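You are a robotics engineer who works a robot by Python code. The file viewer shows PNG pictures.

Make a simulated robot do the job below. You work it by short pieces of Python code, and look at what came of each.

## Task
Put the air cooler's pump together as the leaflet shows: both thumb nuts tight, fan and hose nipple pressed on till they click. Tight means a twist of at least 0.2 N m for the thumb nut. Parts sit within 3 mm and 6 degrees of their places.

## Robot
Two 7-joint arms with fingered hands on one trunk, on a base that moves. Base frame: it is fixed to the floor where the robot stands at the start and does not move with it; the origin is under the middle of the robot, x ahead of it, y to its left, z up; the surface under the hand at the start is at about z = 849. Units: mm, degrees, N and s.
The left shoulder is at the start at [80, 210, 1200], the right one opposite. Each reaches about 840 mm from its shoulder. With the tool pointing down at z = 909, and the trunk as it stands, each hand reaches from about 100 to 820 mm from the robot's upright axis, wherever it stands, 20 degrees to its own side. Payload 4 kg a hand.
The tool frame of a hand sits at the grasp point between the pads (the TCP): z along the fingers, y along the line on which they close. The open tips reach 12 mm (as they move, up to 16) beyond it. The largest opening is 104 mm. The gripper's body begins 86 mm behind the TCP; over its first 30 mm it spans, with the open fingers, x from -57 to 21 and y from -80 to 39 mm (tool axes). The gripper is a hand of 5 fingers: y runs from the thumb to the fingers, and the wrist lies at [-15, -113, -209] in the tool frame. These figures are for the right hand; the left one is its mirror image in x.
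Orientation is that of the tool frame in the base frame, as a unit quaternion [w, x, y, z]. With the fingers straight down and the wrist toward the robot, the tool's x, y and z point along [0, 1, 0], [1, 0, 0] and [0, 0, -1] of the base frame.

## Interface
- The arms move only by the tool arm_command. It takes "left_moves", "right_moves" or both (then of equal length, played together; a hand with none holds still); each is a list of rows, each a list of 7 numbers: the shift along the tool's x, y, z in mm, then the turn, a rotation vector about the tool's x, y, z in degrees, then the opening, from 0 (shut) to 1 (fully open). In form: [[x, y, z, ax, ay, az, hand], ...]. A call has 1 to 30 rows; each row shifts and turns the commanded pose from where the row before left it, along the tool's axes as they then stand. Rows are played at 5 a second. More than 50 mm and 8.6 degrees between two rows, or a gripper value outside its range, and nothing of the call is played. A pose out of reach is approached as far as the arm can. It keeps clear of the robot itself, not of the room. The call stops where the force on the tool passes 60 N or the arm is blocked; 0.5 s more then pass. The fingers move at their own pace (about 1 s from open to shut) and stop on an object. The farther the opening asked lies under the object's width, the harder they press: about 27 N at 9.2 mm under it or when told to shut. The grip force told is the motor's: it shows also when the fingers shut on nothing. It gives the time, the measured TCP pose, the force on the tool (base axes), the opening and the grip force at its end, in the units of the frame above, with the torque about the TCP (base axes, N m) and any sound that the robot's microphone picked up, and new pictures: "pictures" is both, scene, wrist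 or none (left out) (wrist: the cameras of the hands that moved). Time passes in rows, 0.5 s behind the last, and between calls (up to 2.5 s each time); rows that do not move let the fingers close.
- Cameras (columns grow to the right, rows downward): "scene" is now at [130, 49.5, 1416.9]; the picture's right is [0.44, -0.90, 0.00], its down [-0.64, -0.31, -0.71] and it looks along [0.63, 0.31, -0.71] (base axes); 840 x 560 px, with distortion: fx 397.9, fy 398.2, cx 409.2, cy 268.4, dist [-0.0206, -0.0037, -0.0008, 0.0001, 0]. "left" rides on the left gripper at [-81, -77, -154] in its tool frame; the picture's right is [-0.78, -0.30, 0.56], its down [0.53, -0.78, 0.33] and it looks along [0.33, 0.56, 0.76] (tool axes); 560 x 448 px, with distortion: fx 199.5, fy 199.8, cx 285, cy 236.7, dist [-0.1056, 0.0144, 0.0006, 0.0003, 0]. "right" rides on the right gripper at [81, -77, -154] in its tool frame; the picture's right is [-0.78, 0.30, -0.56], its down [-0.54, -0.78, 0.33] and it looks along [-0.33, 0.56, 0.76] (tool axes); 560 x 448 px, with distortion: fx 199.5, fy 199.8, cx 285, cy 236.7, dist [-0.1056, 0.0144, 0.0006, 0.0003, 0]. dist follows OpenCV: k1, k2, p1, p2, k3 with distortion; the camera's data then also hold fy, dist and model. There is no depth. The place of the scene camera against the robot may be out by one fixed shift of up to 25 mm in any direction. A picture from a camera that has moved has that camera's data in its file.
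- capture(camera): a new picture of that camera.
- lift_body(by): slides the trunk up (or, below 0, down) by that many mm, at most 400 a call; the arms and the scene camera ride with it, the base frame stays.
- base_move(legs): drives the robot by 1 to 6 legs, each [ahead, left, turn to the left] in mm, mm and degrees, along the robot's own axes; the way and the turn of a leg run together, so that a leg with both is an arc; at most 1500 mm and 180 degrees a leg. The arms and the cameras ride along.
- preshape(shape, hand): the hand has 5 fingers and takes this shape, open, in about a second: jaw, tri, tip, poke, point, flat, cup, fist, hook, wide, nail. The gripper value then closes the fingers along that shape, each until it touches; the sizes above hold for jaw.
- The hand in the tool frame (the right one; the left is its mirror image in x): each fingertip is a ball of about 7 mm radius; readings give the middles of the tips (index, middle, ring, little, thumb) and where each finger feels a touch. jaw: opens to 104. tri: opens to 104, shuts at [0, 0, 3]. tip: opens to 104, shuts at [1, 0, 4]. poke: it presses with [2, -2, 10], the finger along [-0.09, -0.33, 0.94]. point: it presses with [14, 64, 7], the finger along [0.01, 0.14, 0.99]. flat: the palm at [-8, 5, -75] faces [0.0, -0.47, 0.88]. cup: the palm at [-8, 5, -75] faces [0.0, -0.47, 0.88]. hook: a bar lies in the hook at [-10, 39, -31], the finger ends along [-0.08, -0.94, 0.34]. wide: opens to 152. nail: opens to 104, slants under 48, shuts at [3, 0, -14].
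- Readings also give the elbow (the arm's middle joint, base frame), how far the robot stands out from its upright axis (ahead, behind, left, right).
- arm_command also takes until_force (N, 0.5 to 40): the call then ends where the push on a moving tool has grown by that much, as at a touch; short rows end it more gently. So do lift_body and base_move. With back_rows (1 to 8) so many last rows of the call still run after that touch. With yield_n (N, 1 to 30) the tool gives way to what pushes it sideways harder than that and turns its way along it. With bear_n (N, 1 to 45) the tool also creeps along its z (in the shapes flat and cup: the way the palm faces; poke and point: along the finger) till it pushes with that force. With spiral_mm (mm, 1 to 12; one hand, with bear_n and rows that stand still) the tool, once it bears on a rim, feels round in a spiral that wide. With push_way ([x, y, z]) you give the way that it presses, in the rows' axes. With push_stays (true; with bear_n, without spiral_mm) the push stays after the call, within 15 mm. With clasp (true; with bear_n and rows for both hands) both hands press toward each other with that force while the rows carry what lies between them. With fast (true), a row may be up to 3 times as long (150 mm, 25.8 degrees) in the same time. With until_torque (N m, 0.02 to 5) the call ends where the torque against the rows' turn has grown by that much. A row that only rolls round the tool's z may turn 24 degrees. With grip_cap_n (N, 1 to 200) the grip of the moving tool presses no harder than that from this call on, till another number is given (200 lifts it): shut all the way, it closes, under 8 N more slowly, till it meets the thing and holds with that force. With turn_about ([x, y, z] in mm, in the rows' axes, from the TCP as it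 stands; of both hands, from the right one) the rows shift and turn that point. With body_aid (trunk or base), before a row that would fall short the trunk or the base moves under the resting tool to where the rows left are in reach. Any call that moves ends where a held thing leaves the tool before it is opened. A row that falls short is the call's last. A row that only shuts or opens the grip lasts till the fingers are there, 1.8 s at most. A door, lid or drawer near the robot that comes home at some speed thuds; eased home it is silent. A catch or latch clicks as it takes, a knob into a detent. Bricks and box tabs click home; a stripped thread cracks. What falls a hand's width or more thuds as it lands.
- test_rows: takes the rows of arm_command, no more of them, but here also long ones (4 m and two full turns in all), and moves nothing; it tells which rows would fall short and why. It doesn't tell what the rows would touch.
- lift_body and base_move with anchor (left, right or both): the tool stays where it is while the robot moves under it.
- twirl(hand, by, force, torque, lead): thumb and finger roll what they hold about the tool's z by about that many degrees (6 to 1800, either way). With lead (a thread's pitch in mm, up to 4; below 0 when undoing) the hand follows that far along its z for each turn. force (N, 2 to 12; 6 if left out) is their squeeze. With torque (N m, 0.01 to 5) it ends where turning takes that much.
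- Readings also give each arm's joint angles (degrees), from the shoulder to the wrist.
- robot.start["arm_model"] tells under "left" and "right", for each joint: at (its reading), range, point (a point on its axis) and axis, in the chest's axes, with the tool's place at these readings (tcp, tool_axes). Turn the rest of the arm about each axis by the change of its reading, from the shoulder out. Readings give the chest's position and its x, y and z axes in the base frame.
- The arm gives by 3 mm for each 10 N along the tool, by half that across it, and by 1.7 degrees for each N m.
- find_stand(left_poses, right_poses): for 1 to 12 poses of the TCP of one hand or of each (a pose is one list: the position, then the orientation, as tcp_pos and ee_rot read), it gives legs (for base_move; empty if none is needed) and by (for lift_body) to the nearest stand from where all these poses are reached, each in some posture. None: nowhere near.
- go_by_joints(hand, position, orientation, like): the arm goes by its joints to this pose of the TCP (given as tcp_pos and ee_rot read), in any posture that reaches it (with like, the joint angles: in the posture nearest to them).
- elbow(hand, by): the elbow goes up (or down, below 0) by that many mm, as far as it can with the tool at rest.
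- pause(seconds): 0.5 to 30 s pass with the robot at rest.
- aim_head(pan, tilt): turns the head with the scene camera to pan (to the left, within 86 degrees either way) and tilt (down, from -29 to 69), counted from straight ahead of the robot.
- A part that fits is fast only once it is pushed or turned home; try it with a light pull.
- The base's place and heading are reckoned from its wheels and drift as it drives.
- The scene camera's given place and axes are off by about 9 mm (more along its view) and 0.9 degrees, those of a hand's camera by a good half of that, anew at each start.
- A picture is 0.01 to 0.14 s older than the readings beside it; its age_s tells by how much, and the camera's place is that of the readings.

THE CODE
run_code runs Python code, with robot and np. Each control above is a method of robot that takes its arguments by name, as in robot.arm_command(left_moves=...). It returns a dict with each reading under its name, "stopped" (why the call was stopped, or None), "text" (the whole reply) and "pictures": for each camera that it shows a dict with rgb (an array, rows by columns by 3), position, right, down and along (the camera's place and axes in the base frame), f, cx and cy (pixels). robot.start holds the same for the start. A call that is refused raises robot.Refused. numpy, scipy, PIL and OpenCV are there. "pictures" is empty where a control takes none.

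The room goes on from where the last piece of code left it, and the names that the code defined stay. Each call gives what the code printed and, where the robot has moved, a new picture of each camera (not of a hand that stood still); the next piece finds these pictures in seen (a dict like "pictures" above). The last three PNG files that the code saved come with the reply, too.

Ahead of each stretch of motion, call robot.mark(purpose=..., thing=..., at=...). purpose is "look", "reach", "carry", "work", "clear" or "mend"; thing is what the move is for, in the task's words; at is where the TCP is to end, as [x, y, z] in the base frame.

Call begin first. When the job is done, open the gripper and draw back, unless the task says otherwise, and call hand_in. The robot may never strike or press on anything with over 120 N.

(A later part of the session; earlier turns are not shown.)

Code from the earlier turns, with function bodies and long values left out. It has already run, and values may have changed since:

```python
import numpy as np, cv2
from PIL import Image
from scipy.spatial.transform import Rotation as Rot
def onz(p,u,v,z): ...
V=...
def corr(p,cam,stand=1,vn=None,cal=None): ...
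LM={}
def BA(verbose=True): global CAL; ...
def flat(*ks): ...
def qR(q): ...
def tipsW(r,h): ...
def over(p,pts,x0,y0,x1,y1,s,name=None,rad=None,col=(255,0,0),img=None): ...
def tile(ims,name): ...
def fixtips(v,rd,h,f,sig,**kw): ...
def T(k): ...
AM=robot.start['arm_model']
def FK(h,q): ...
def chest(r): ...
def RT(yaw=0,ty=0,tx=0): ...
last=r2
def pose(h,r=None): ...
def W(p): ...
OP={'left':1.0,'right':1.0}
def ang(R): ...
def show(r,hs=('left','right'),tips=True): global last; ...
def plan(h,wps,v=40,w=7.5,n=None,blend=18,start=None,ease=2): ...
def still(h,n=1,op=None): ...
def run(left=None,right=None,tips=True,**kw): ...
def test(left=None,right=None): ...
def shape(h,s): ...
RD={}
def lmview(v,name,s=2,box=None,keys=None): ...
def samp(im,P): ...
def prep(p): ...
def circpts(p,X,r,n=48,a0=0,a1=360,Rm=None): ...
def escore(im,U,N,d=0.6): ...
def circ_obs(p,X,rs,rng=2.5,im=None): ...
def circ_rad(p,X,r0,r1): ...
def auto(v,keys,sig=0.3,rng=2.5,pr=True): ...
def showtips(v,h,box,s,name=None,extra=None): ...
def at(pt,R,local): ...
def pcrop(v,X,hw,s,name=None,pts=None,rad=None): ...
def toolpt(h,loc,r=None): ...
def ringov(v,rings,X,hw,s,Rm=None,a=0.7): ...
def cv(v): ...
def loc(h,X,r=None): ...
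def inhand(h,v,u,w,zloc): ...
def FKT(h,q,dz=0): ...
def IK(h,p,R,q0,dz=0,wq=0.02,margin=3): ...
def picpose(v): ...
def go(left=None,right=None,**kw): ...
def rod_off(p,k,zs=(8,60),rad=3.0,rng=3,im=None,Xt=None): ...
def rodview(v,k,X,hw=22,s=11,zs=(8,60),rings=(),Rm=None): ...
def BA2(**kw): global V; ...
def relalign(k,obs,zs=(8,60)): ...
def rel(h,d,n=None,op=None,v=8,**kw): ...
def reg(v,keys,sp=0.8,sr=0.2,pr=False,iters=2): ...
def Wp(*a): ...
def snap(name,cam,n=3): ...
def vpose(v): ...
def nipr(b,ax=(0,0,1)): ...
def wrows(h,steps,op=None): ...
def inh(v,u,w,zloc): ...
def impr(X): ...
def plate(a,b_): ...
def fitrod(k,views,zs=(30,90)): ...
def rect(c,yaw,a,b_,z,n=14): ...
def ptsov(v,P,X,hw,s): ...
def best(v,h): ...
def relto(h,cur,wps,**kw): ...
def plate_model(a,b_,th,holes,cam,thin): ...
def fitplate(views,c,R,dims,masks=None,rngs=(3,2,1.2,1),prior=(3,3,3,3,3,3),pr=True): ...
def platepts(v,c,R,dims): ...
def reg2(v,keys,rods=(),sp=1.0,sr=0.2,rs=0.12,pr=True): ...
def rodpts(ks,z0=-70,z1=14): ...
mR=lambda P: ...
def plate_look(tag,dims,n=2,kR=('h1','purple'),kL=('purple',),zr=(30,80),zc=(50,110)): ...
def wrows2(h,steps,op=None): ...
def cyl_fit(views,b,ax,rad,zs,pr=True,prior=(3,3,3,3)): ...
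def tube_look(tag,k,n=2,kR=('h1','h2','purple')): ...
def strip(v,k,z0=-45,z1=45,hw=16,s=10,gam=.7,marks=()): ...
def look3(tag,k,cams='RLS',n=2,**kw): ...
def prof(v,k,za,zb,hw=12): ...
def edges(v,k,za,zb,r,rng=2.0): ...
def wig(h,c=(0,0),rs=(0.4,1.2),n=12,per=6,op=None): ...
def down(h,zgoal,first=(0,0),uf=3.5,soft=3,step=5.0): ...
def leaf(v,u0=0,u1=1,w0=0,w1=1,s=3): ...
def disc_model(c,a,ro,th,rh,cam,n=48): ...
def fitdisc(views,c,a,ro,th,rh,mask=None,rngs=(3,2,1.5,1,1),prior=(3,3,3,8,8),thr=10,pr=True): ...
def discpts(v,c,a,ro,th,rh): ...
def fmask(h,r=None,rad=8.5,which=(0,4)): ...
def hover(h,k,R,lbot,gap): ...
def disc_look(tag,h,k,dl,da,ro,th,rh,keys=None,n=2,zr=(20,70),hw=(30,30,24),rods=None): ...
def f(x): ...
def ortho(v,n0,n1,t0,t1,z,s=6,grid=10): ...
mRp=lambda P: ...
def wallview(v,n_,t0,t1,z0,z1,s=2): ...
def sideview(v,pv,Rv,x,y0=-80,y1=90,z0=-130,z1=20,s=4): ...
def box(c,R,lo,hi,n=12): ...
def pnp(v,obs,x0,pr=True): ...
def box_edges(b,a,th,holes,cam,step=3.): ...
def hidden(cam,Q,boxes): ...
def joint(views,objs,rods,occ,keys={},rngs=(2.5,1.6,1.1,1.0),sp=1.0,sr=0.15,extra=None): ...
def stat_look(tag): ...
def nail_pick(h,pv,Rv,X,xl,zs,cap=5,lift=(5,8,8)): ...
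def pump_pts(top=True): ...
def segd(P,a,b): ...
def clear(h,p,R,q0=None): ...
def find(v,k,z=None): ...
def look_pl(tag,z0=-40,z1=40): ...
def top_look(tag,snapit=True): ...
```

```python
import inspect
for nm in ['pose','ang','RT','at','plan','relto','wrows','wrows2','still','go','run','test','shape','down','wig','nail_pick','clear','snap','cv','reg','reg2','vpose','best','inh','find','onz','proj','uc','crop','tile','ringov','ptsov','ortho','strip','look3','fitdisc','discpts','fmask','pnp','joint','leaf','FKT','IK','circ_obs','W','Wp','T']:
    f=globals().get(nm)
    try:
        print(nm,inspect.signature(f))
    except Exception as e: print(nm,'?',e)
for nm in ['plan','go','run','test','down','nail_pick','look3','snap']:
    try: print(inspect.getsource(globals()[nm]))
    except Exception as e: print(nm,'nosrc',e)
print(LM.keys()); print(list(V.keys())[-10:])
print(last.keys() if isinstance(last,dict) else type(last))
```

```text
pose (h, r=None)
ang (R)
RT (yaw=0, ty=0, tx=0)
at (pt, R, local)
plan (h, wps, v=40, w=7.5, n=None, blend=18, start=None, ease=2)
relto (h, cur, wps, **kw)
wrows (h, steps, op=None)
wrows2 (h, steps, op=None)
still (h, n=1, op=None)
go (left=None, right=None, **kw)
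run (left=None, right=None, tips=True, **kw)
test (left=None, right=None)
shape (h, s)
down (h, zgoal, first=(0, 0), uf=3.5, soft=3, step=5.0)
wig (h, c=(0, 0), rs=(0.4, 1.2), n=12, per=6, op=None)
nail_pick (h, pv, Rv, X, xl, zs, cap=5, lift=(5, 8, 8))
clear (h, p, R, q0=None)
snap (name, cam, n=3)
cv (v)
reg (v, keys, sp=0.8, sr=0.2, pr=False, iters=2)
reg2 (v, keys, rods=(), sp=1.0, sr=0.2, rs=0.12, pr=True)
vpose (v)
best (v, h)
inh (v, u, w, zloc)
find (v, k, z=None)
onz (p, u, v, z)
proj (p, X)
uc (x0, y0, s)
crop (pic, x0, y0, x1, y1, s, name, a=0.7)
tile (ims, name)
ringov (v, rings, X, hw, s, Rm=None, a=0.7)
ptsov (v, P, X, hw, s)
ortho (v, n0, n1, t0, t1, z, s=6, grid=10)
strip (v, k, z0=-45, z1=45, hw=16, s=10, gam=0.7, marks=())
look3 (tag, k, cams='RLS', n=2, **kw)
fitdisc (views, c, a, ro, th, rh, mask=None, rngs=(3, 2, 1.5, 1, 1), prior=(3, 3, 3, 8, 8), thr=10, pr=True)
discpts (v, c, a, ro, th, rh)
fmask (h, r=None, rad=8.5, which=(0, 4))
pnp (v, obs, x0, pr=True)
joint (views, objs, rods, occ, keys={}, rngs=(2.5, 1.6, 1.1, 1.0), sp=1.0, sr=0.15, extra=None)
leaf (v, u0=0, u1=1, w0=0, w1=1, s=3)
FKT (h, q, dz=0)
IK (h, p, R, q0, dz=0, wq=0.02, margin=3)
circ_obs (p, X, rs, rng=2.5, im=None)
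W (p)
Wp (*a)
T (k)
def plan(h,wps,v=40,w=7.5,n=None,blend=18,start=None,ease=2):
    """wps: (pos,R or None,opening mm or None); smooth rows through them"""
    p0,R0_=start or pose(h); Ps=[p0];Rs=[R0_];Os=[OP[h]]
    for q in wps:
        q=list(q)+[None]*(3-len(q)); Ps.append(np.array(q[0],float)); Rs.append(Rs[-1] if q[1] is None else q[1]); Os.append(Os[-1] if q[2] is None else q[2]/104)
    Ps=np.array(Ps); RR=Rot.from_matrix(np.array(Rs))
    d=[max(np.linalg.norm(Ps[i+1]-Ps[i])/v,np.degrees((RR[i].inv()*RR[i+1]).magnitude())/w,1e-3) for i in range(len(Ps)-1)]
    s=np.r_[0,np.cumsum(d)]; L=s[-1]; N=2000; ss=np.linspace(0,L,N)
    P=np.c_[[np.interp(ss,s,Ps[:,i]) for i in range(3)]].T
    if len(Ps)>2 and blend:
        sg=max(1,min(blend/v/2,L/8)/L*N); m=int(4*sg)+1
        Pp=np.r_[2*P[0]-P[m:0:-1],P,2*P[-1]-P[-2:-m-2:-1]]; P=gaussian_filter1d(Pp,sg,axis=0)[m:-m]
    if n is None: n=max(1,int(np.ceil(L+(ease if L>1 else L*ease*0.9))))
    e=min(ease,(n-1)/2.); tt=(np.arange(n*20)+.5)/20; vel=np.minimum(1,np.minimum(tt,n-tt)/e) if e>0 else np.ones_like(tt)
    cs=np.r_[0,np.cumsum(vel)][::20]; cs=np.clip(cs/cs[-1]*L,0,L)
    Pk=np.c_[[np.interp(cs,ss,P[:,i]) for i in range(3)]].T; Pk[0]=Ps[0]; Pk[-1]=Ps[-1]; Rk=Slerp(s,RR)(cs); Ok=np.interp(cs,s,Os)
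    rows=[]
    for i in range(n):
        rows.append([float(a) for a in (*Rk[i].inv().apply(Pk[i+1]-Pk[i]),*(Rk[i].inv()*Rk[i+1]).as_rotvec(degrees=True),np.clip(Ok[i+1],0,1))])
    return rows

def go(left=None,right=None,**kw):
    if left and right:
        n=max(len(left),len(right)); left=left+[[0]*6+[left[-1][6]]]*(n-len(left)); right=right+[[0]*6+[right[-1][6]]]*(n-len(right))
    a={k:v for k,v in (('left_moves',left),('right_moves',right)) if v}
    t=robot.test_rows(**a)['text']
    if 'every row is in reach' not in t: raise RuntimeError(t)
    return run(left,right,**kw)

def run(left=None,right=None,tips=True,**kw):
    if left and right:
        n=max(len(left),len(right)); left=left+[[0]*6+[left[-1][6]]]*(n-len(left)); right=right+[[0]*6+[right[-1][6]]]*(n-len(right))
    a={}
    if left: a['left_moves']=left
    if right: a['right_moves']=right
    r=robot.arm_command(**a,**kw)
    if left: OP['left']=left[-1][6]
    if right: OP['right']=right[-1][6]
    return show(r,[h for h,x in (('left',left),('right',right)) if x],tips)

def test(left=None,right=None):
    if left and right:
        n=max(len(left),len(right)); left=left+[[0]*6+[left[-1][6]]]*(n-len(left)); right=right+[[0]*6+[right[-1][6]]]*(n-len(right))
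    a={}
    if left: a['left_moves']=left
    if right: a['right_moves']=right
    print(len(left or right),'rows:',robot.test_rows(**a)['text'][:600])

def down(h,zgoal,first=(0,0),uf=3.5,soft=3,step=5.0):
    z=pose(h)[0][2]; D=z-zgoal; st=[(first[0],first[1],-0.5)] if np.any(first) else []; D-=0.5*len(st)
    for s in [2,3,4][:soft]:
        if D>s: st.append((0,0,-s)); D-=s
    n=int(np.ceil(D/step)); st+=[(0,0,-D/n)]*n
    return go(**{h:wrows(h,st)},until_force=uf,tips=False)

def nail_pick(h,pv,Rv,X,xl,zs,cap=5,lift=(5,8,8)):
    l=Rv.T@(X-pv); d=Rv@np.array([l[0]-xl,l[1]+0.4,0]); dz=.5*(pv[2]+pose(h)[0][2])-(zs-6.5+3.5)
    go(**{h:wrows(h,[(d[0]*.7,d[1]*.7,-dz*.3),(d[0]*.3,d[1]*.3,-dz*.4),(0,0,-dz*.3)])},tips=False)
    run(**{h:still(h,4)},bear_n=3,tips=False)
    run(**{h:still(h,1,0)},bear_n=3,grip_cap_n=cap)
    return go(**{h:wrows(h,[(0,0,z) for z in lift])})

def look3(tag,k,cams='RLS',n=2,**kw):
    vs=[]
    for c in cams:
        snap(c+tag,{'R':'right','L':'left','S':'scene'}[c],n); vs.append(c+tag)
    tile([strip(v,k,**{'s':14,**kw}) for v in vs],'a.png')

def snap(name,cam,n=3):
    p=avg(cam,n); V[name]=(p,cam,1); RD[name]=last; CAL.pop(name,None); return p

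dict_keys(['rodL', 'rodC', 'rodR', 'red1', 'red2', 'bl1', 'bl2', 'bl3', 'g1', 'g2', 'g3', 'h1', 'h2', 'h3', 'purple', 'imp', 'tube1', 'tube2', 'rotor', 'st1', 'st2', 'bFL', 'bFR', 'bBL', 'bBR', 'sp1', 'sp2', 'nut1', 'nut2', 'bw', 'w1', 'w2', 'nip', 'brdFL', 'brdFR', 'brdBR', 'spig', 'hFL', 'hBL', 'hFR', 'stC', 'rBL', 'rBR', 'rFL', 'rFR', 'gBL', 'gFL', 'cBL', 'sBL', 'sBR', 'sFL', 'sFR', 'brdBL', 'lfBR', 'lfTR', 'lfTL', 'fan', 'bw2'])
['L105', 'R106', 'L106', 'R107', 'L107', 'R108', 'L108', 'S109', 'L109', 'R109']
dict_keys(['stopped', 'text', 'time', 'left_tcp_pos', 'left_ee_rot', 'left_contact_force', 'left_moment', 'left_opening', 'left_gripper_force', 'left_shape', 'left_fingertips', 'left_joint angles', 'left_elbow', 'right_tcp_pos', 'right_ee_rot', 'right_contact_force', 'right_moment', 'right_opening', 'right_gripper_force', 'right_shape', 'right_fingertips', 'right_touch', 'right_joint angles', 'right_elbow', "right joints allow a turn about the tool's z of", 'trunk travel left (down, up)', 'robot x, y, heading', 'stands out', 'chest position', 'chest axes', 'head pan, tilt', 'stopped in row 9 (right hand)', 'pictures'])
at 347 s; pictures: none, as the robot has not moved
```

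```python
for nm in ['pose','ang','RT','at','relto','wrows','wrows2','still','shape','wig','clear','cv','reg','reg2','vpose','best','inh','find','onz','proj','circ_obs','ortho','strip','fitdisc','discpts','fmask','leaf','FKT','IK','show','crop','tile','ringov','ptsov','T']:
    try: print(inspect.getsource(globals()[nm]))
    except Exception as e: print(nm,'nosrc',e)
print(last['text'])
snap('S110','scene');snap('L110','left');snap('R110','right')
tile([Image.fromarray(V[k][0]['rgb'].astype(np.uint8)) for k in ['L110','R110']],'a.png')
Image.fromarray(V['S110'][0]['rgb'].astype(np.uint8)).save('b.png')
```

```text
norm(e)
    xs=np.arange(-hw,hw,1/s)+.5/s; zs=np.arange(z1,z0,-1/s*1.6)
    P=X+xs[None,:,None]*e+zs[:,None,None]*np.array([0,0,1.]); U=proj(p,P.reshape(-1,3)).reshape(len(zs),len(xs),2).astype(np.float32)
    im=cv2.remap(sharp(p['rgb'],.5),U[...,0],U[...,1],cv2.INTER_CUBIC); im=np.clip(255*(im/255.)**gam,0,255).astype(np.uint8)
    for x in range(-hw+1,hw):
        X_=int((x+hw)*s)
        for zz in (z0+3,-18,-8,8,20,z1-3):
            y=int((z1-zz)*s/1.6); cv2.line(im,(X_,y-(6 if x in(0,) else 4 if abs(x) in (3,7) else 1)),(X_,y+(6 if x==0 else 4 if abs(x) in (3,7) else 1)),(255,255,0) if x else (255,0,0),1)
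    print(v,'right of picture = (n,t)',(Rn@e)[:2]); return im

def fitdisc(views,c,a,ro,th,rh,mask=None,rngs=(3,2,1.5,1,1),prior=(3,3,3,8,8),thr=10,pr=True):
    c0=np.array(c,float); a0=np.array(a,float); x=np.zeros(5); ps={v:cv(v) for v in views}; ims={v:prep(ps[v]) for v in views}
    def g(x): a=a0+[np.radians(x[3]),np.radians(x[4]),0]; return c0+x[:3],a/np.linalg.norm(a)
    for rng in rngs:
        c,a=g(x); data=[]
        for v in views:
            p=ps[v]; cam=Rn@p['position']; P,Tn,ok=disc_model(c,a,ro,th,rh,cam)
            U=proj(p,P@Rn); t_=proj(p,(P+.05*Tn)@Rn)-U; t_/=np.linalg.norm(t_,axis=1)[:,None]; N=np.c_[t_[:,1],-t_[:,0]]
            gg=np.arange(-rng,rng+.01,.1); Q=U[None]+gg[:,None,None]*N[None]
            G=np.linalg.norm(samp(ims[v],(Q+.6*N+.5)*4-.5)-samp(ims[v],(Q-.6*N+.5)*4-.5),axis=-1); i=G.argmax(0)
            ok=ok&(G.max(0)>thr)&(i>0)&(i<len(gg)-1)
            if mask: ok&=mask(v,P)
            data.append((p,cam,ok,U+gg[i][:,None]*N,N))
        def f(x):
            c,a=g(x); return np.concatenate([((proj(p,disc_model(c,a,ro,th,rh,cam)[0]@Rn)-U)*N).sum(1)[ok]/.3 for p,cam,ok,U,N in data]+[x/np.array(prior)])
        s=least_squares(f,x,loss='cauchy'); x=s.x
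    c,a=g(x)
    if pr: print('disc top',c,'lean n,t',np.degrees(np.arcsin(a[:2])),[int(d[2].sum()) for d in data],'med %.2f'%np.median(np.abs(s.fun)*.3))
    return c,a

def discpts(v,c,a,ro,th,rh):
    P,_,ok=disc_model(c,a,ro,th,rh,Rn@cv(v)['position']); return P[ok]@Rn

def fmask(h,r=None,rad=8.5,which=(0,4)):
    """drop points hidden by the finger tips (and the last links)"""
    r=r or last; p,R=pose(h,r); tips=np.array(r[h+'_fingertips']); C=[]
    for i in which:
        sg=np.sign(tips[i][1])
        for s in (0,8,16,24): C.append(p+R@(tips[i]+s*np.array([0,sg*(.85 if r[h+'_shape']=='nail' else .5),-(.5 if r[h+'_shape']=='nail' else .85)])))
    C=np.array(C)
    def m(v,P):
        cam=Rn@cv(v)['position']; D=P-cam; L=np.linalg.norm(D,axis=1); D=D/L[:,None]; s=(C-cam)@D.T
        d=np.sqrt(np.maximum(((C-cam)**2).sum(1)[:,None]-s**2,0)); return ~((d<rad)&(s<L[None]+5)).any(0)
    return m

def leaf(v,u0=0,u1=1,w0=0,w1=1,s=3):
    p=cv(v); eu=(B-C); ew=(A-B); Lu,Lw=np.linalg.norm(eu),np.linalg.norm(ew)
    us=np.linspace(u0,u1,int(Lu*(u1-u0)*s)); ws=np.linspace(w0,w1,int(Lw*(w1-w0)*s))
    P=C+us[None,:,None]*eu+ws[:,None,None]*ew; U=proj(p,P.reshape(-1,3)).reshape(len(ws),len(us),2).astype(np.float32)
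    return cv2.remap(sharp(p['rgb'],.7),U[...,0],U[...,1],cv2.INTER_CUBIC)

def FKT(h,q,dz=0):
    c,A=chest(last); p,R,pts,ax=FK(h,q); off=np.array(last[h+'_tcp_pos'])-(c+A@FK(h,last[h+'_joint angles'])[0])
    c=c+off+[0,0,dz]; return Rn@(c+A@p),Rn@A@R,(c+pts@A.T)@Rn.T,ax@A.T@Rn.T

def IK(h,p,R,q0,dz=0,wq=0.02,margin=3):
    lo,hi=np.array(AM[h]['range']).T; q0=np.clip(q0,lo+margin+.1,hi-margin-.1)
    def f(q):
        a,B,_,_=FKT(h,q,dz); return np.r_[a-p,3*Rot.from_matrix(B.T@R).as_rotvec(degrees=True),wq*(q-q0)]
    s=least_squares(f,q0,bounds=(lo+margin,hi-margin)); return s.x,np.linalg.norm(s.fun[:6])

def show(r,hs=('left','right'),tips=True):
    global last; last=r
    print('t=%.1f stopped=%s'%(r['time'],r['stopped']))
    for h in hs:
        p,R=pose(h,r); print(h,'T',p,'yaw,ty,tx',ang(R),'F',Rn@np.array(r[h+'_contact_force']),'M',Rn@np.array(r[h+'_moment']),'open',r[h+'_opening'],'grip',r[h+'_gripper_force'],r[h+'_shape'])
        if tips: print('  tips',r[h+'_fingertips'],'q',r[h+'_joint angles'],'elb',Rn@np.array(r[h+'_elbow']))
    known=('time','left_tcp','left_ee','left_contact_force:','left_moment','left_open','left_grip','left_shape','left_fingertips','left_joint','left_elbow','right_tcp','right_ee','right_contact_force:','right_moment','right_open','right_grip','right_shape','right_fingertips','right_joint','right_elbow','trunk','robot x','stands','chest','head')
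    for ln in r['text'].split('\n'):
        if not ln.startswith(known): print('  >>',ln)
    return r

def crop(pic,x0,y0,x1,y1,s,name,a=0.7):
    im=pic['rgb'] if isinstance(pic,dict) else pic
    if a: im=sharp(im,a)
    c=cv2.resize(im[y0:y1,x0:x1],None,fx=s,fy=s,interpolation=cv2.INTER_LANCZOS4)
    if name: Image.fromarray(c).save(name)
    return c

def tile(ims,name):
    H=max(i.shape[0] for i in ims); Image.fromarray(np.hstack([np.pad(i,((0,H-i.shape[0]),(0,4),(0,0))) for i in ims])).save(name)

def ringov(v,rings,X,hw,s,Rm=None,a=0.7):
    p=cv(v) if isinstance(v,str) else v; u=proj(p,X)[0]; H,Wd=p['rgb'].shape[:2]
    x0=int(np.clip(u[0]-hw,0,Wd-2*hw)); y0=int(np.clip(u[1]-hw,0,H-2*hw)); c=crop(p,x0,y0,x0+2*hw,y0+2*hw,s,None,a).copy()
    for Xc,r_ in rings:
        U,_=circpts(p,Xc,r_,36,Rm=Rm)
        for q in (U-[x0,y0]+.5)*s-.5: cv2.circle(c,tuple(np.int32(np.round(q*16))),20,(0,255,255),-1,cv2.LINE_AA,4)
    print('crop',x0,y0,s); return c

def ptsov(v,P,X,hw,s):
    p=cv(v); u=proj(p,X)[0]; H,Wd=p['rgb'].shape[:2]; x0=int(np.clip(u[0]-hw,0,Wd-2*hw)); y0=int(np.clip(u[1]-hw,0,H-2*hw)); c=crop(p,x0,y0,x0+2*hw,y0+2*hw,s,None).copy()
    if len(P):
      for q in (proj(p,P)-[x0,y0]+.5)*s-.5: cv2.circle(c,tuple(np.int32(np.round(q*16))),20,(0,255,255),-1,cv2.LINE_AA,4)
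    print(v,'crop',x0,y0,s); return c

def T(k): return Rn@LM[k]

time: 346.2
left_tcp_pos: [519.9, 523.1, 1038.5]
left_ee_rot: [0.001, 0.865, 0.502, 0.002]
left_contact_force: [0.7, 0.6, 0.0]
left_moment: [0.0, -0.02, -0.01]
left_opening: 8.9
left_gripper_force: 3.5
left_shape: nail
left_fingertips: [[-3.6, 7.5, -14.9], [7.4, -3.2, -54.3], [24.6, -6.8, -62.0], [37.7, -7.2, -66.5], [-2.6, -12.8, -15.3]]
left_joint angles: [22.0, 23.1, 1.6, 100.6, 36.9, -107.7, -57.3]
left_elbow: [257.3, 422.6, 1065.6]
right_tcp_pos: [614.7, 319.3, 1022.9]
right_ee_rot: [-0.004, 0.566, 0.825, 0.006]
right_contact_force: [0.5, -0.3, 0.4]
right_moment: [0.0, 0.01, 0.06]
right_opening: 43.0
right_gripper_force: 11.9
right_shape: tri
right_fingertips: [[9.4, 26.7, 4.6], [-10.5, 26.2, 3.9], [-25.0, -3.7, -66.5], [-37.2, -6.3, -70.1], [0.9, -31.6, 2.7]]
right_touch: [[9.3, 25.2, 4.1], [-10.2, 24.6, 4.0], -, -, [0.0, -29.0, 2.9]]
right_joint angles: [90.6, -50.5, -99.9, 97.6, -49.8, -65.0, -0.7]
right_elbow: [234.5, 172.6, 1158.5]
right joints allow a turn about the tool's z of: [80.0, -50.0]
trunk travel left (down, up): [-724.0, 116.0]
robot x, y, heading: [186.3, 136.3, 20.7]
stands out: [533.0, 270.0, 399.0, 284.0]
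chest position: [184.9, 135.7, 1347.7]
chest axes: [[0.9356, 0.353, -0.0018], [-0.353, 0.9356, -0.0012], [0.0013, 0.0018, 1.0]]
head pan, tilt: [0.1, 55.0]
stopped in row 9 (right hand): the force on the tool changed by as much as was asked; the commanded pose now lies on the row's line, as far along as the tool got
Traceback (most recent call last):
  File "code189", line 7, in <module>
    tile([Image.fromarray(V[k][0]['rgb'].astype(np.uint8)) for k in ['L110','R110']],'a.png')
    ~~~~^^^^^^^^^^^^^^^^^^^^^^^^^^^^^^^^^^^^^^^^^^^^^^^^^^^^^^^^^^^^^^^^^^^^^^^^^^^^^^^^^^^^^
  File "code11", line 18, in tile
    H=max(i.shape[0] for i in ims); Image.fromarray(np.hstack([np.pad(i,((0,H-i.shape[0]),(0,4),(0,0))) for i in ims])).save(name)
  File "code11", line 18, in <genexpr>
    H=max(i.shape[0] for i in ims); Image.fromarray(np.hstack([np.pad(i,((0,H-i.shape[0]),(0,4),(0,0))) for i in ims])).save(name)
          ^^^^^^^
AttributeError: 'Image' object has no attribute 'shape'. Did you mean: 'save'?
at 347 s; pictures: none, as the robot has not moved
```

```python
tile([V[k][0]['rgb'] for k in ['L110','R110']],'a.png')
Image.fromarray(V['S110'][0]['rgb'].astype(np.uint8)).save('b.png')
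tile([leaf('L6',s=3)],'c.png')
```

```text
at 347 s; pictures: a.png, b.png, c.png
```

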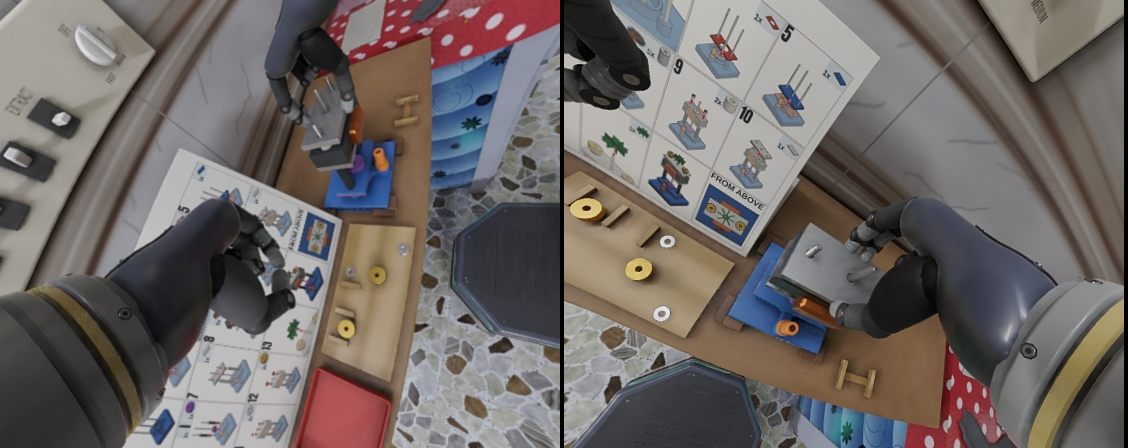

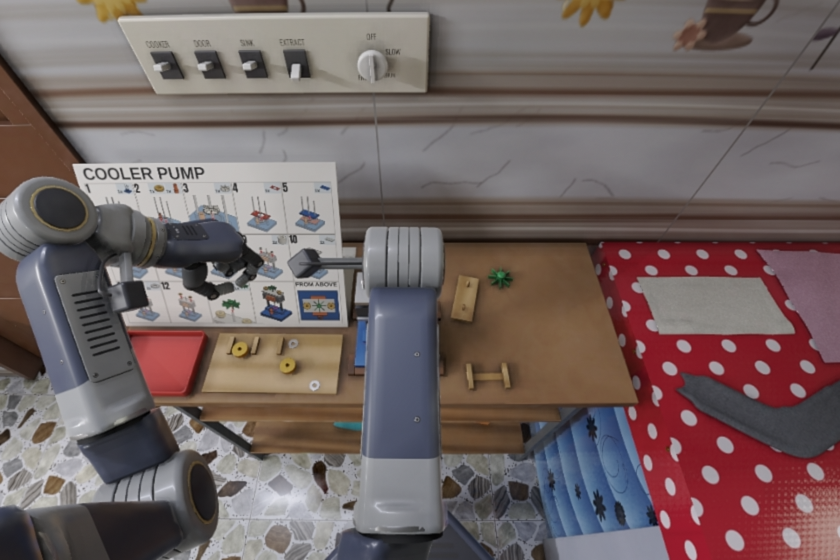

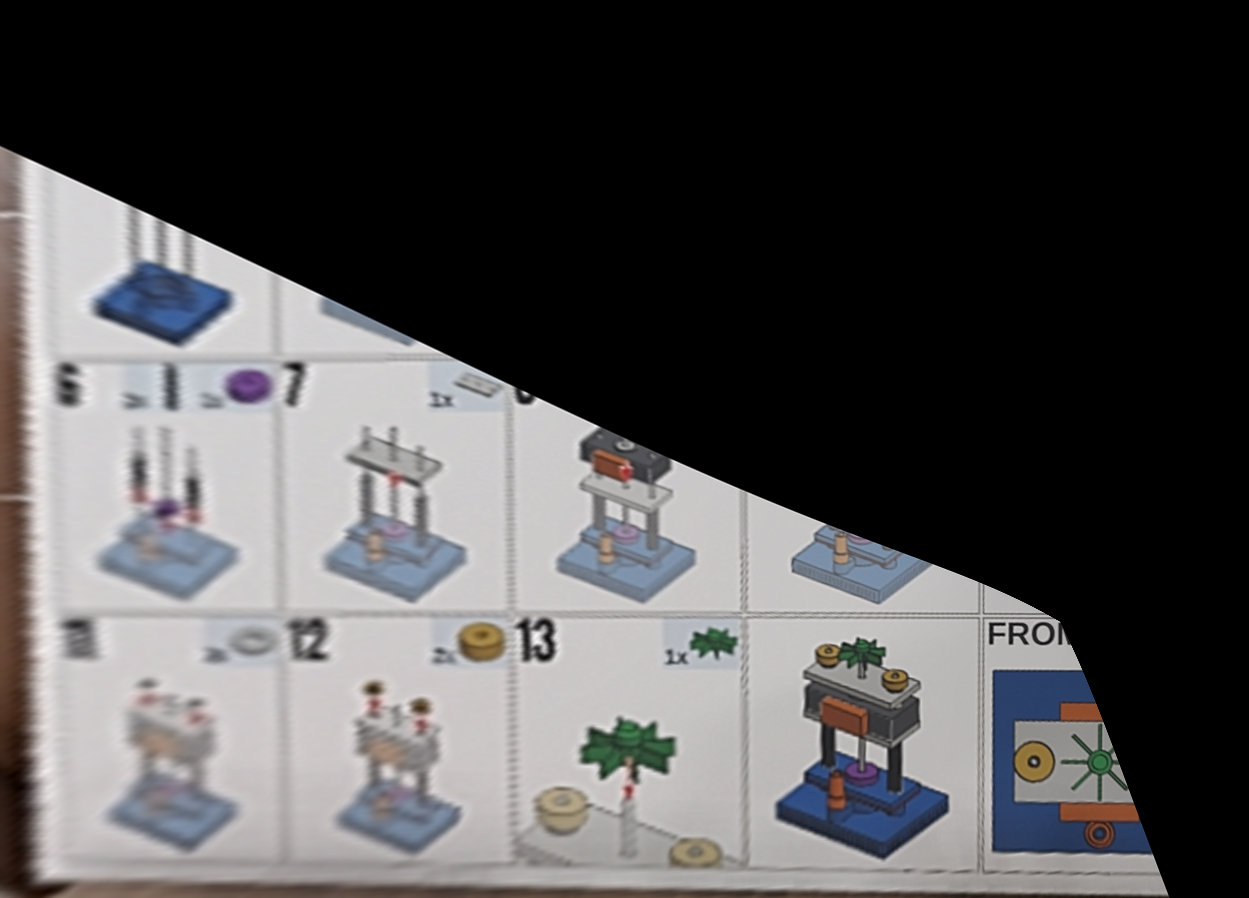

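```python
pR,RR_=pose('right'); print(pR,OP)
obs=np.array([730,-115,1025.])
rows=plan('right',[(pR+[0,0,30],None,64),(pR+[0,0,68],None,64),((700,20,1100),RT(20),64),((725,-90,1090),RT(65),64),(obs,RT(80),64)],v=35,w=7.5)
test(right=rows)
# simulate the joints
def simq(h,rows,q=None,p=None,R=None):
    if p is None: p,R=pose(h)
    q=np.array(last[h+'_joint angles']) if q is None else q
    for r in rows:
        p=p+R@np.array(r[:3]); R=R@Rot.from_rotvec(np.radians(r[3:6])).as_matrix()
        q,e=IK(h,p,R,q); pts=FKT(h,q)[2]; print(p.round(0),ang(R).round(0),q.round(0),'err %.1f'%e,'elb',pts[3].round(0))
    return q
simq('right',rows)
print(AM['right']['range'])
```

```text
[ 687.52   84.41 1022.9 ] {'left': 0.0, 'right': 0.0}
15 rows: right hand would fall short: row 7, 8, 9, 10, 11, 12, 13, 14 (row 7: joint 1, 2 at its end (1 is at the shoulder); short by 20.0 mm and 7.0 degrees; another posture of the arm reaches the last pose; with body_aid the robot looks for a place from which the rows are in reach)
right fingertips at the last pose, as now bent (base frame): [[710.0, 171.0, 1020.0], [728.0, 174.0, 1020.0], [749.0, 148.0, 1090.0], [761.0, 148.0, 1094.0], [729.0, 116.0, 1021.0]]
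[ 688.   84. 1031.] [ 1.  1. -0.] [  91.  -52. -101.   98.  -51.  -66.   -1.] err 0.0 elb [ 284.   84. 1158.]
[ 688.   84. 1057.] [ 1.  1. -0.] [  92.  -55. -103.  100.  -53.  -69.   -3.] err 0.0 elb [ 289.   93. 1169.]
[ 688.   82. 1087.] [ 1.  1. -0.] [  94.  -58. -107.  101.  -56.  -73.   -5.] err 0.0 elb [ 297.  103. 1184.]
[ 692.   61. 1094.] [ 8.  0. -0.] [  98.  -58. -107.  105.  -48.  -76.  -18.] err 0.0 elb [ 315.  102. 1183.]
[ 697.   37. 1098.] [15.  0. -0.] [ 103.  -58. -107.  107.  -41.  -81.  -32.] err 0.0 elb [ 339.   99. 1182.]
[ 701.   15. 1099.] [22.  0.  0.] [ 104.  -63. -100.  110.  -39.  -80.  -48.] err 9.5 elb [ 345.  113. 1208.]
[ 705.   -3. 1098.] [29.  0.  0.] [104. -63. -97. 112. -35. -79. -58.] err 23.8 elb [ 345.  114. 1209.]
[ 709.  -21. 1096.] [37.  0.  0.] [104. -63. -94. 114. -32. -79. -67.] err 39.2 elb [ 345.  114. 1210.]
[ 713.  -38. 1095.] [44.  0.  0.] [104. -63. -92. 116. -30. -80. -76.] err 55.3 elb [ 345.  115. 1210.]
[ 717.  -56. 1093.] [51.  0. -0.] [104. -63. -90. 117. -29. -80. -85.] err 71.7 elb [ 345.  115. 1211.]
[ 721.  -74. 1091.] [58.  0. -0.] [104. -60. -90. 118. -26. -81. -91.] err 88.3 elb [ 343.  107. 1196.]
[ 725.  -91. 1085.] [66.  0. -0.] [104. -50. -90. 119. -16. -84. -93.] err 103.3 elb [ 336.   79. 1155.]
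[ 728. -103. 1056.] [73.  0. -0.] [104. -16. -90. 116.  23. -83. -81.] err 108.7 elb [ 301.  -64. 1059.]
[ 729. -112. 1033.] [78.  0. -0.] [104.  -7. -90. 113.  33. -81. -84.] err 111.1 elb [ 290. -109. 1049.]
[ 730. -115. 1025.] [80.  0. -0.] [104.  -5. -90. 112.  34. -81. -85.] err 111.9 elb [ 288. -117. 1049.]
[[-107.0, 107.0], [-66.0, 124.0], [-147.0, 147.0], [2.0, 147.0], [-164.0, 164.0], [-115.0, 115.0], [-172.0, 172.0]]
at 347 s; pictures: scene
```

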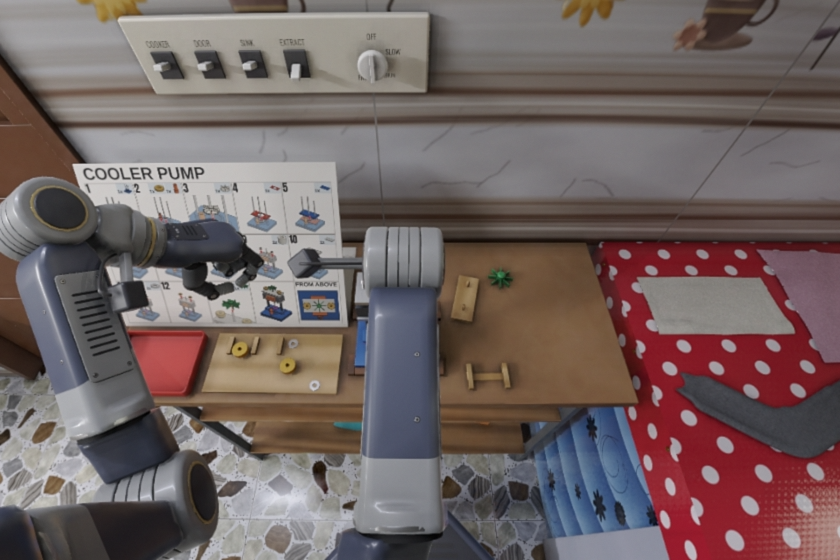

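```python
q0=np.array(last['right_joint angles'])
qa,e=IK('right',pR+[0,0,72],RR_,q0); print(qa,e)
qn=np.array([39,57,-61,65,82,-82,-65.])
qb,e=IK('right',obs,RT(80),qn); print(qb,e)
P=pump_pts(); print(P.min(0),P.max(0))
for s in np.linspace(0,1,11):
    q=qa+(qb-qa)*s; p,R,pts,_=FKT('right',q); print(round(s,1),p.round(0),ang(R).round(0),'elb',pts[3].round(0),'wr',pts[5].round(0))
for wps in ([(pR+[0,0,30],None,64),(pR+[0,0,68],None,64),((705,-30,1095),RT(0),64),((730,-115,1080),RT(0),64),((730,-115,1050),RT(40),64),(obs,RT(80),64)],
            [(pR+[0,0,30],None,64),(pR+[0,0,68],None,64),((740,-30,1095),RT(10),64),((750,-115,1080),RT(40),64),(obs,RT(80),64)],):
    test(right=plan('right',wps,v=35,w=7.5))
```

```text
[  93.95  -59.28 -107.34  101.23  -57.12  -73.45   -5.08] 0.003177220005200943
[ 45.82  52.98 -63.58  76.45  79.47 -83.93 -61.12] 0.0037606061446954233
[645.37  31.15 968.5 ] [ 723.38  143.15 1059.04]
0.0 [ 688.   84. 1095.] [ 1.  1. -0.] elb [ 298.  106. 1189.] wr [ 573.   65. 1303.]
0.1 [ 650.  106. 1017.] [14. -0.  6.] elb [ 277.   70. 1143.] wr [ 563.   71. 1236.]
0.2 [610. 103. 947.] [25.  0. 11.] elb [ 263.   25. 1105.] wr [ 553.   59. 1174.]
0.3 [577.  78. 890.] [35.  2. 16.] elb [ 257.  -27. 1076.] wr [ 549.   31. 1122.]
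0.4 [557.  39. 849.] [44.  5. 19.] elb [ 261.  -83. 1057.] wr [ 552.  -10. 1083.]
0.5 [554.  -7. 828.] [51.  7. 21.] elb [ 276. -139. 1048.] wr [ 565.  -58. 1060.]
0.6 [568. -53. 826.] [57.  9. 20.] elb [ 299. -193. 1050.] wr [ 588. -109. 1057.]
0.7 [598. -91. 845.] [62.  9. 17.] elb [ 331. -241. 1063.] wr [ 619. -155. 1074.]
0.8 [ 640. -117.  885.] [67.  8. 13.] elb [ 369. -281. 1086.] wr [ 655. -193. 1110.]
0.9 [ 686. -125.  945.] [73.  5.  7.] elb [ 410. -311. 1118.] wr [ 692. -219. 1165.]
1.0 [ 730. -115. 1025.] [80.  0. -0.] elb [ 452. -329. 1159.] wr [ 725. -229. 1234.]
21 rows: right hand would fall short: row 7, 8, 9, 10, 11, 12, 13, 14, 15, 16, 17, 18, 19, 20 (row 7: joint 1, 2 at its end (1 is at the shoulder); short by 12.0 mm and 0.0 degrees; another posture of the arm reaches the last pose; with body_aid the robot looks for a place from which the rows are in reach)
right fingertips at the last pose, as now bent (base frame): [[710.0, 171.0, 1020.0], [728.0, 174.0, 1020.0], [749.0, 148.0, 1090.0], [761.0, 148.0, 1094.0], [729.0, 116.0, 1021.0]]
17 rows: right hand would fall short: row 6, 7, 8, 9, 10, 11, 12, 13, 14, 15, 16 (row 6: joint 1, 2 at its end (1 is at the shoulder); short by 20.0 mm and 1.0 degrees; another posture of the arm reaches the last pose; with body_aid the robot looks for a place from which the rows are in reach)
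right fingertips at the last pose, as now bent (base frame): [[710.0, 171.0, 1020.0], [728.0, 174.0, 1020.0], [749.0, 147.0, 1090.0], [761.0, 148.0, 1094.0], [728.0, 116.0, 1021.0]]
at 347 s; pictures: scene
```

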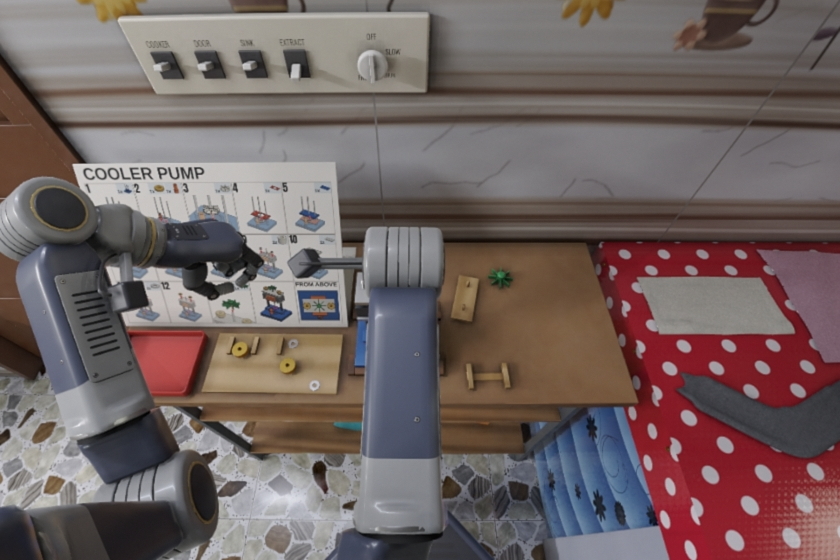

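```python
def selfmotion(h,p,R,q,step=6,n=40,sg=1):
    out=[]; prev=None
    for i in range(n):
        J=np.zeros((6,7)); a,B,_,_=FKT(h,q)
        for j in range(7):
            dq=np.zeros(7); dq[j]=.01; a2,B2,_,_=FKT(h,q+dq); J[:,j]=np.r_[a2-a,3*Rot.from_matrix(B2@B.T).as_rotvec(degrees=True)]/.01
        nv=np.linalg.svd(J)[2][-1]
        if prev is None: nv*=sg*np.sign(nv[1])
        elif nv@prev<0: nv=-nv
        prev=nv; q,e=IK(h,p,R,q+step*nv)
        pts=FKT(h,q)[2]; out.append(q)
        if i%2==0: print(q.round(0),'err %.1f'%e,'elb',pts[3].round(0))
    return out
o=selfmotion('right',pR+[0,0,72],RR_,qa,step=8,n=36)
```

```text
[  96.  -55. -112.  101.  -54.  -77.   -3.] err 0.0 elb [ 305.   94. 1170.]
[ 100.  -48. -121.  101.  -49.  -83.    2.] err 0.0 elb [ 321.   67. 1139.]
[ 104.  -44. -128.  101.  -45.  -87.    6.] err 0.0 elb [ 333.   49. 1123.]
[ 104.  -44. -128.  101.  -45.  -87.    6.] err 0.0 elb [ 333.   49. 1123.]
[ 104.  -44. -128.  101.  -45.  -87.    6.] err 0.0 elb [ 333.   49. 1123.]
[ 104.  -44. -128.  101.  -45.  -87.    6.] err 0.0 elb [ 333.   49. 1123.]
[ 104.  -44. -128.  101.  -45.  -87.    6.] err 0.0 elb [ 333.   49. 1123.]
[ 104.  -44. -128.  101.  -45.  -87.    6.] err 0.0 elb [ 333.   49. 1123.]
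[ 104.  -44. -128.  101.  -45.  -87.    6.] err 0.0 elb [ 333.   49. 1123.]
[ 104.  -44. -128.  101.  -45.  -87.    6.] err 0.0 elb [ 333.   49. 1123.]
[ 104.  -44. -128.  101.  -45.  -87.    6.] err 0.0 elb [ 333.   49. 1123.]
[ 104.  -44. -128.  101.  -45.  -87.    6.] err 0.0 elb [ 333.   49. 1123.]
[ 104.  -44. -128.  101.  -45.  -87.    6.] err 0.0 elb [ 333.   49. 1123.]
[ 104.  -44. -128.  101.  -45.  -87.    6.] err 0.0 elb [ 333.   49. 1123.]
[ 104.  -44. -128.  101.  -45.  -87.    6.] err 0.0 elb [ 333.   49. 1123.]
[ 104.  -44. -128.  101.  -45.  -87.    6.] err 0.0 elb [ 333.   49. 1123.]
[ 104.  -44. -128.  101.  -45.  -87.    6.] err 0.0 elb [ 333.   49. 1123.]
[ 104.  -44. -128.  101.  -45.  -87.    6.] err 0.0 elb [ 333.   49. 1123.]
at 347 s; pictures: none, as the robot has not moved
```

```python
def tst(h,wps,**kw):
    rows=plan(h,wps,**kw); t=robot.test_rows(**{h+'_moves':rows})['text']; return rows,t.split('\n')[0][:260]
up=[(pR+[0,0,30],None,64),(pR+[0,0,62],None,64)]
for mid in [[((640,20,1085),RT(0)),((610,-60,1060),RT(10)),((660,-115,1040),RT(50))],
            [((620,40,1085),RT(0)),((580,-40,1050),RT(20)),((640,-115,1030),RT(55))],
            [((620,60,1085),RT(10)),((570,0,1040),RT(35)),((620,-100,1020),RT(65))],
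            [((630,30,1085),RT(0)),((620,-60,1000),RT(20)),((670,-115,1000),RT(55))],
            [((630,50,1085),RT(0)),((600,0,1020),RT(15)),((620,-80,980),RT(45))],
            [((630,50,1085),RT(0,0,-15)),((600,-30,1060),RT(15,0,-20)),((660,-110,1040),RT(55,0,-10))],
            [((630,50,1085),RT(0,0,15)),((600,-30,1060),RT(15,0,20)),((660,-110,1040),RT(55,0,10))],
            ]:
    rows,t=tst('right',up+mid+[(obs,RT(80))],v=38,w=8); print(len(rows),t)
```

```text
17 right hand would fall short: row 10, 11, 12, 13, 14, 15, 16, 17 (row 10: joint 1 at its end (1 is at the shoulder); short by 15.0 mm and 8.0 degrees; another posture of the arm reaches the last pose; with body_aid the robot looks for a place from which the row
16 every row is in reach
16 every row is in reach
17 every row is in reach
16 every row is in reach
17 every row is in reach
17 right hand would fall short: row 9, 10, 11, 12, 13, 14, 15, 16, 17 (row 9: joint 1, 2 at its end (1 is at the shoulder); short by 17.0 mm and 7.0 degrees; another posture of the arm reaches the last pose; with body_aid the robot looks for a place from which th
at 347 s; pictures: scene
```

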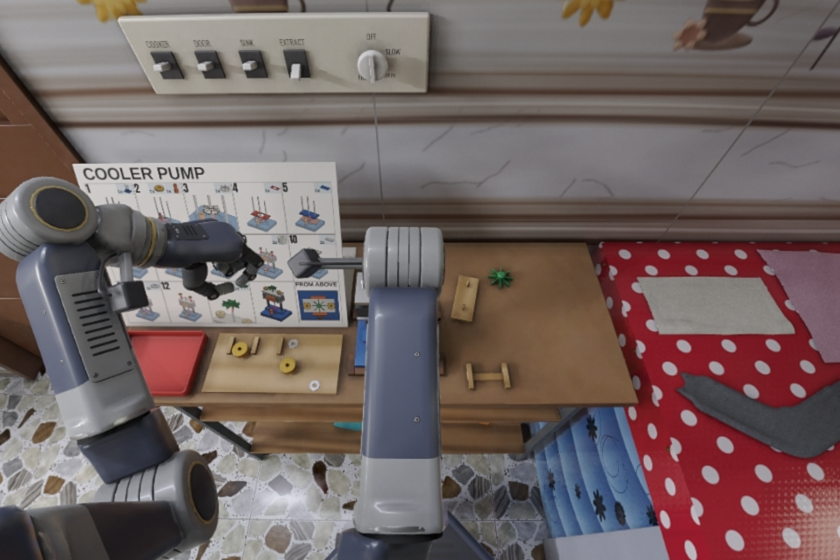

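```python
robot.mark(purpose='clear',thing='second grey plate',at=W(obs))
run(right=still('right',2,62),tips=False)
pR,RR_=pose('right')
rowsR=plan('right',[(pR+[0,0,30],None,62),(pR+[0,0,66],None,62),((620,42,1087),RT(0)),((580,-40,1050),RT(20)),((640,-115,1030),RT(55)),(obs,RT(80))],v=36,w=7.5)
Rw=RT(-45); pw=at([591.7,223.1,0],Rw,[-2.3,-0.8,0]); pw[2]=874
rowsL=plan('left',[((610,240,960),RT(-46),28),(pw+[0,0,25],Rw,28),(pw,Rw,28)],n=len(rowsR))
test(rowsL,rowsR)
for k,r in list(RD.items())[-40:]:
    if r.get('left_shape')=='nail': print(k,r['left_opening'],r['left_fingertips'][0],r['left_fingertips'][4],r['left_gripper_force'])
```

```text
t=348.5 stopped=None
right T [ 687.73   84.11 1022.6 ] yaw,ty,tx [ 0.64  0.86 -0.24] F [ 0.19  0.78 -0.9 ] M [-0.02 -0.02  0.01] open 63.2 grip 0.0 tri
  >> left_mean force: [0.02, -0.13, 0.25]
  >> right_mean force: [0.09, 0.1, 0.44]
  >> right joints allow a turn about the tool's z of: [80.0, -50.0]
17 rows: right hand would fall short: row 11, 12, 13, 14, 15, 16, 17 (row 11: joint 1 at its end (1 is at the shoulder); short by 19.0 mm and 7.0 degrees; another posture of the arm reaches the last pose; with body_aid the robot looks for a place from which the rows are in reach)
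left fingertips at the last pose, as now bent (base frame): [[480.0, 413.0, 888.0], [480.0, 427.0, 931.0], [484.0, 443.0, 938.0], [489.0, 454.0, 943.0], [472.0, 419.0, 889.0]]
right fingertips at the last pose, as now bent (base frame): [[709.0, 183.0, 1021.0], [725.0, 186.0, 1021.0], [749.0, 145.0, 1081.0], [761.0, 146.0, 108
L90 8.9 [-3.1, 11.6, -13.2] [-1.9, -13.6, -15.0] 5.0
L91 8.4 [-3.1, 11.6, -13.2] [-3.5, -15.7, -13.7] 4.5
R91 8.4 [-3.1, 11.6, -13.2] [-3.5, -15.7, -13.7] 4.5
S91 8.4 [-3.1, 11.6, -13.2] [-3.5, -15.7, -13.7] 4.5
L92 8.9 [-3.1, 11.6, -13.2] [-2.7, -15.4, -14.6] 5.2
R92 8.9 [-3.1, 11.6, -13.2] [-2.7, -15.4, -14.6] 5.2
R93 28.5 [-2.0, 20.9, -14.3] [-1.3, -21.8, -15.1] 0.1
L93 28.5 [-2.0, 20.9, -14.3] [-1.3, -21.8, -15.1] 0.1
S93 28.5 [-2.0, 20.9, -14.3] [-1.3, -21.8, -15.1] 0.1
R94 28.5 [-2.0, 20.9, -14.3] [-1.3, -21.8, -15.1] 0.1
S94 28.5 [-2.0, 20.9, -14.3] [-1.3, -21.8, -15.1] 0.1
L94 28.5 [-2.0, 20.9, -14.3] [-1.3, -21.8, -15.1] 0.1
R95 28.5 [-2.0, 20.9, -14.3] [-1.3, -21.8, -15.1] 0.1
R96 28.5 [-2.0, 20.9, -14.3] [-1.3, -21.8, -15.1] 0.1
L96 28.5 [-2.0, 20.9, -14.3] [-1.3, -21.8, -15.1] 0.1
L97 28.5 [-2.0, 20.9, -14.3] [-1.3, -21.8, -15.1] 0.0
L98 0.3 [-4.8, 2.6, -13.8] [-3.3, -6.7, -14.6] 5.4
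S98 0.3 [-4.8, 2.6, -13.8] [-3.3, -6.7, -14.6] 5.4
L99 27.5 [-1.9, 21.1, -14.1] [-1.9, -23.0, -14.7] 0.0
L100 28.0 [-1.9, 21.1, -14.1] [-1.9, -23.0, -14.7] 0.1
L101 27.0 [-1.9, 21.1, -14.1] [-1.9, -23.0, -14.7] 0.1
L102 9.8 [-2.8, 10.6, -13.3] [-2.3, -15.2, -14.0] 5.1
L103 9.9 [-3.4, 12.0, -13.0] [-2.7, -15.5, -14.0] 2.9
R104 9.9 [-3.4, 12.0, -13.0] [-2.7, -15.5, -14.0] 3.2
L104 9.9 [-3.4, 12.0, -13.0] [-2.7, -15.5, -14.0] 3.2
S104 9.9 [-3.4, 12.0, -13.0] [-2.7, -15.5, -14.0] 3.2
R105 9.9 [-3.4, 12.0, -13.0] [-2.7, -15.5, -14.0] 2.9
L105 9.9 [-3.4, 12.0, -13.0] [-2.7, -15.5, -14.0] 2.9
R106 9.9 [-3.4, 12.0, -13.0] [-2.7, -15.5, -14.0] 2.9
L106 9.9 [-3.4, 12.0, -13.0] [-2.7, -15.5, -14.0] 2.9
R107 9.9 [-3.4, 12.0, -13.0] [-2.7, -15.5, -14.0] 2.6
L107 9.9 [-3.4, 12.0, -13.0] [-2.7, -15.5, -14.0] 2.6
R108 8.9 [-3.6, 7.5, -14.9] [-2.6, -12.8, -15.3] 3.5
L108 8.9 [-3.6, 7.5, -14.9] [-2.6, -12.8, -15.3] 3.5
S109 8.9 [-3.6, 7.5, -14.9] [-2.6, -12.8, -15.3] 3.5
L109 8.9 [-3.6, 7.5, -14.9] [-2.6, -12.8, -15.3] 3.5
R109 8.9 [-3.6, 7.5, -14.9] [-2.6, -12.8, -15.3] 3.5
S110 8.9 [-3.6, 7.5, -14.9] [-2.6, -12.8, -15.3] 3.5
L110 8.9 [-3.6, 7.5, -14.9] [-2.6, -12.8, -15.3] 3.5
R110 8.9 [-3.6, 7.5, -14.9] [-2.6, -12.8, -15.3] 3.5
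at 348 s; pictures: scene, right
```

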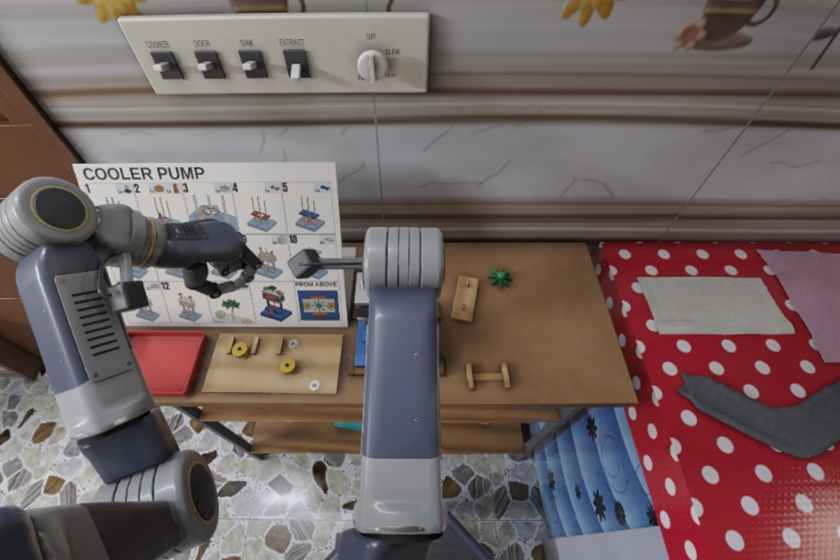

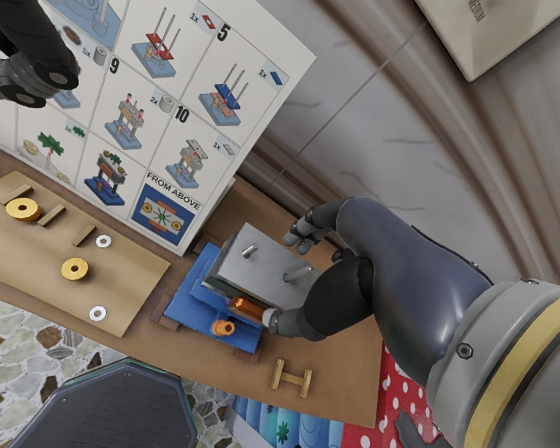

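```python
up=[(pR+[0,0,30],None,62),(pR+[0,0,60],None,62)]
cands=[[((620,60,1083),RT(10)),((570,0,1040),RT(35)),((620,-100,1020),RT(65))],
            [((630,30,1083),RT(0)),((620,-60,1000),RT(20)),((670,-115,1000),RT(55))],
            [((630,50,1083),RT(0)),((600,0,1020),RT(15)),((620,-80,980),RT(45))],
            [((625,60,1083),RT(0)),((585,20,1020),RT(15)),((600,-60,995),RT(45))],
            [((630,50,1083),RT(0,0,-15)),((600,-30,1060),RT(15,0,-20)),((660,-110,1040),RT(55,0,-10))],
            [((630,50,1083),RT(0,0,-10)),((600,-10,1030),RT(15,0,-15)),((640,-100,1010),RT(55,0,-10))],
            ]
for mid in cands:
  for v_,w_ in ((38,8),(30,6.5)):
    rows,t=tst('right',up+mid+[(obs,RT(80))],v=v_,w=w_); print(len(rows),t[:100])
```

```text
16 every row is in reach
19 every row is in reach
17 every row is in reach
20 every row is in reach
16 every row is in reach
20 every row is in reach
16 every row is in reach
20 every row is in reach
17 every row is in reach
20 every row is in reach
16 every row is in reach
20 every row is in reach
at 348 s; pictures: scene
```

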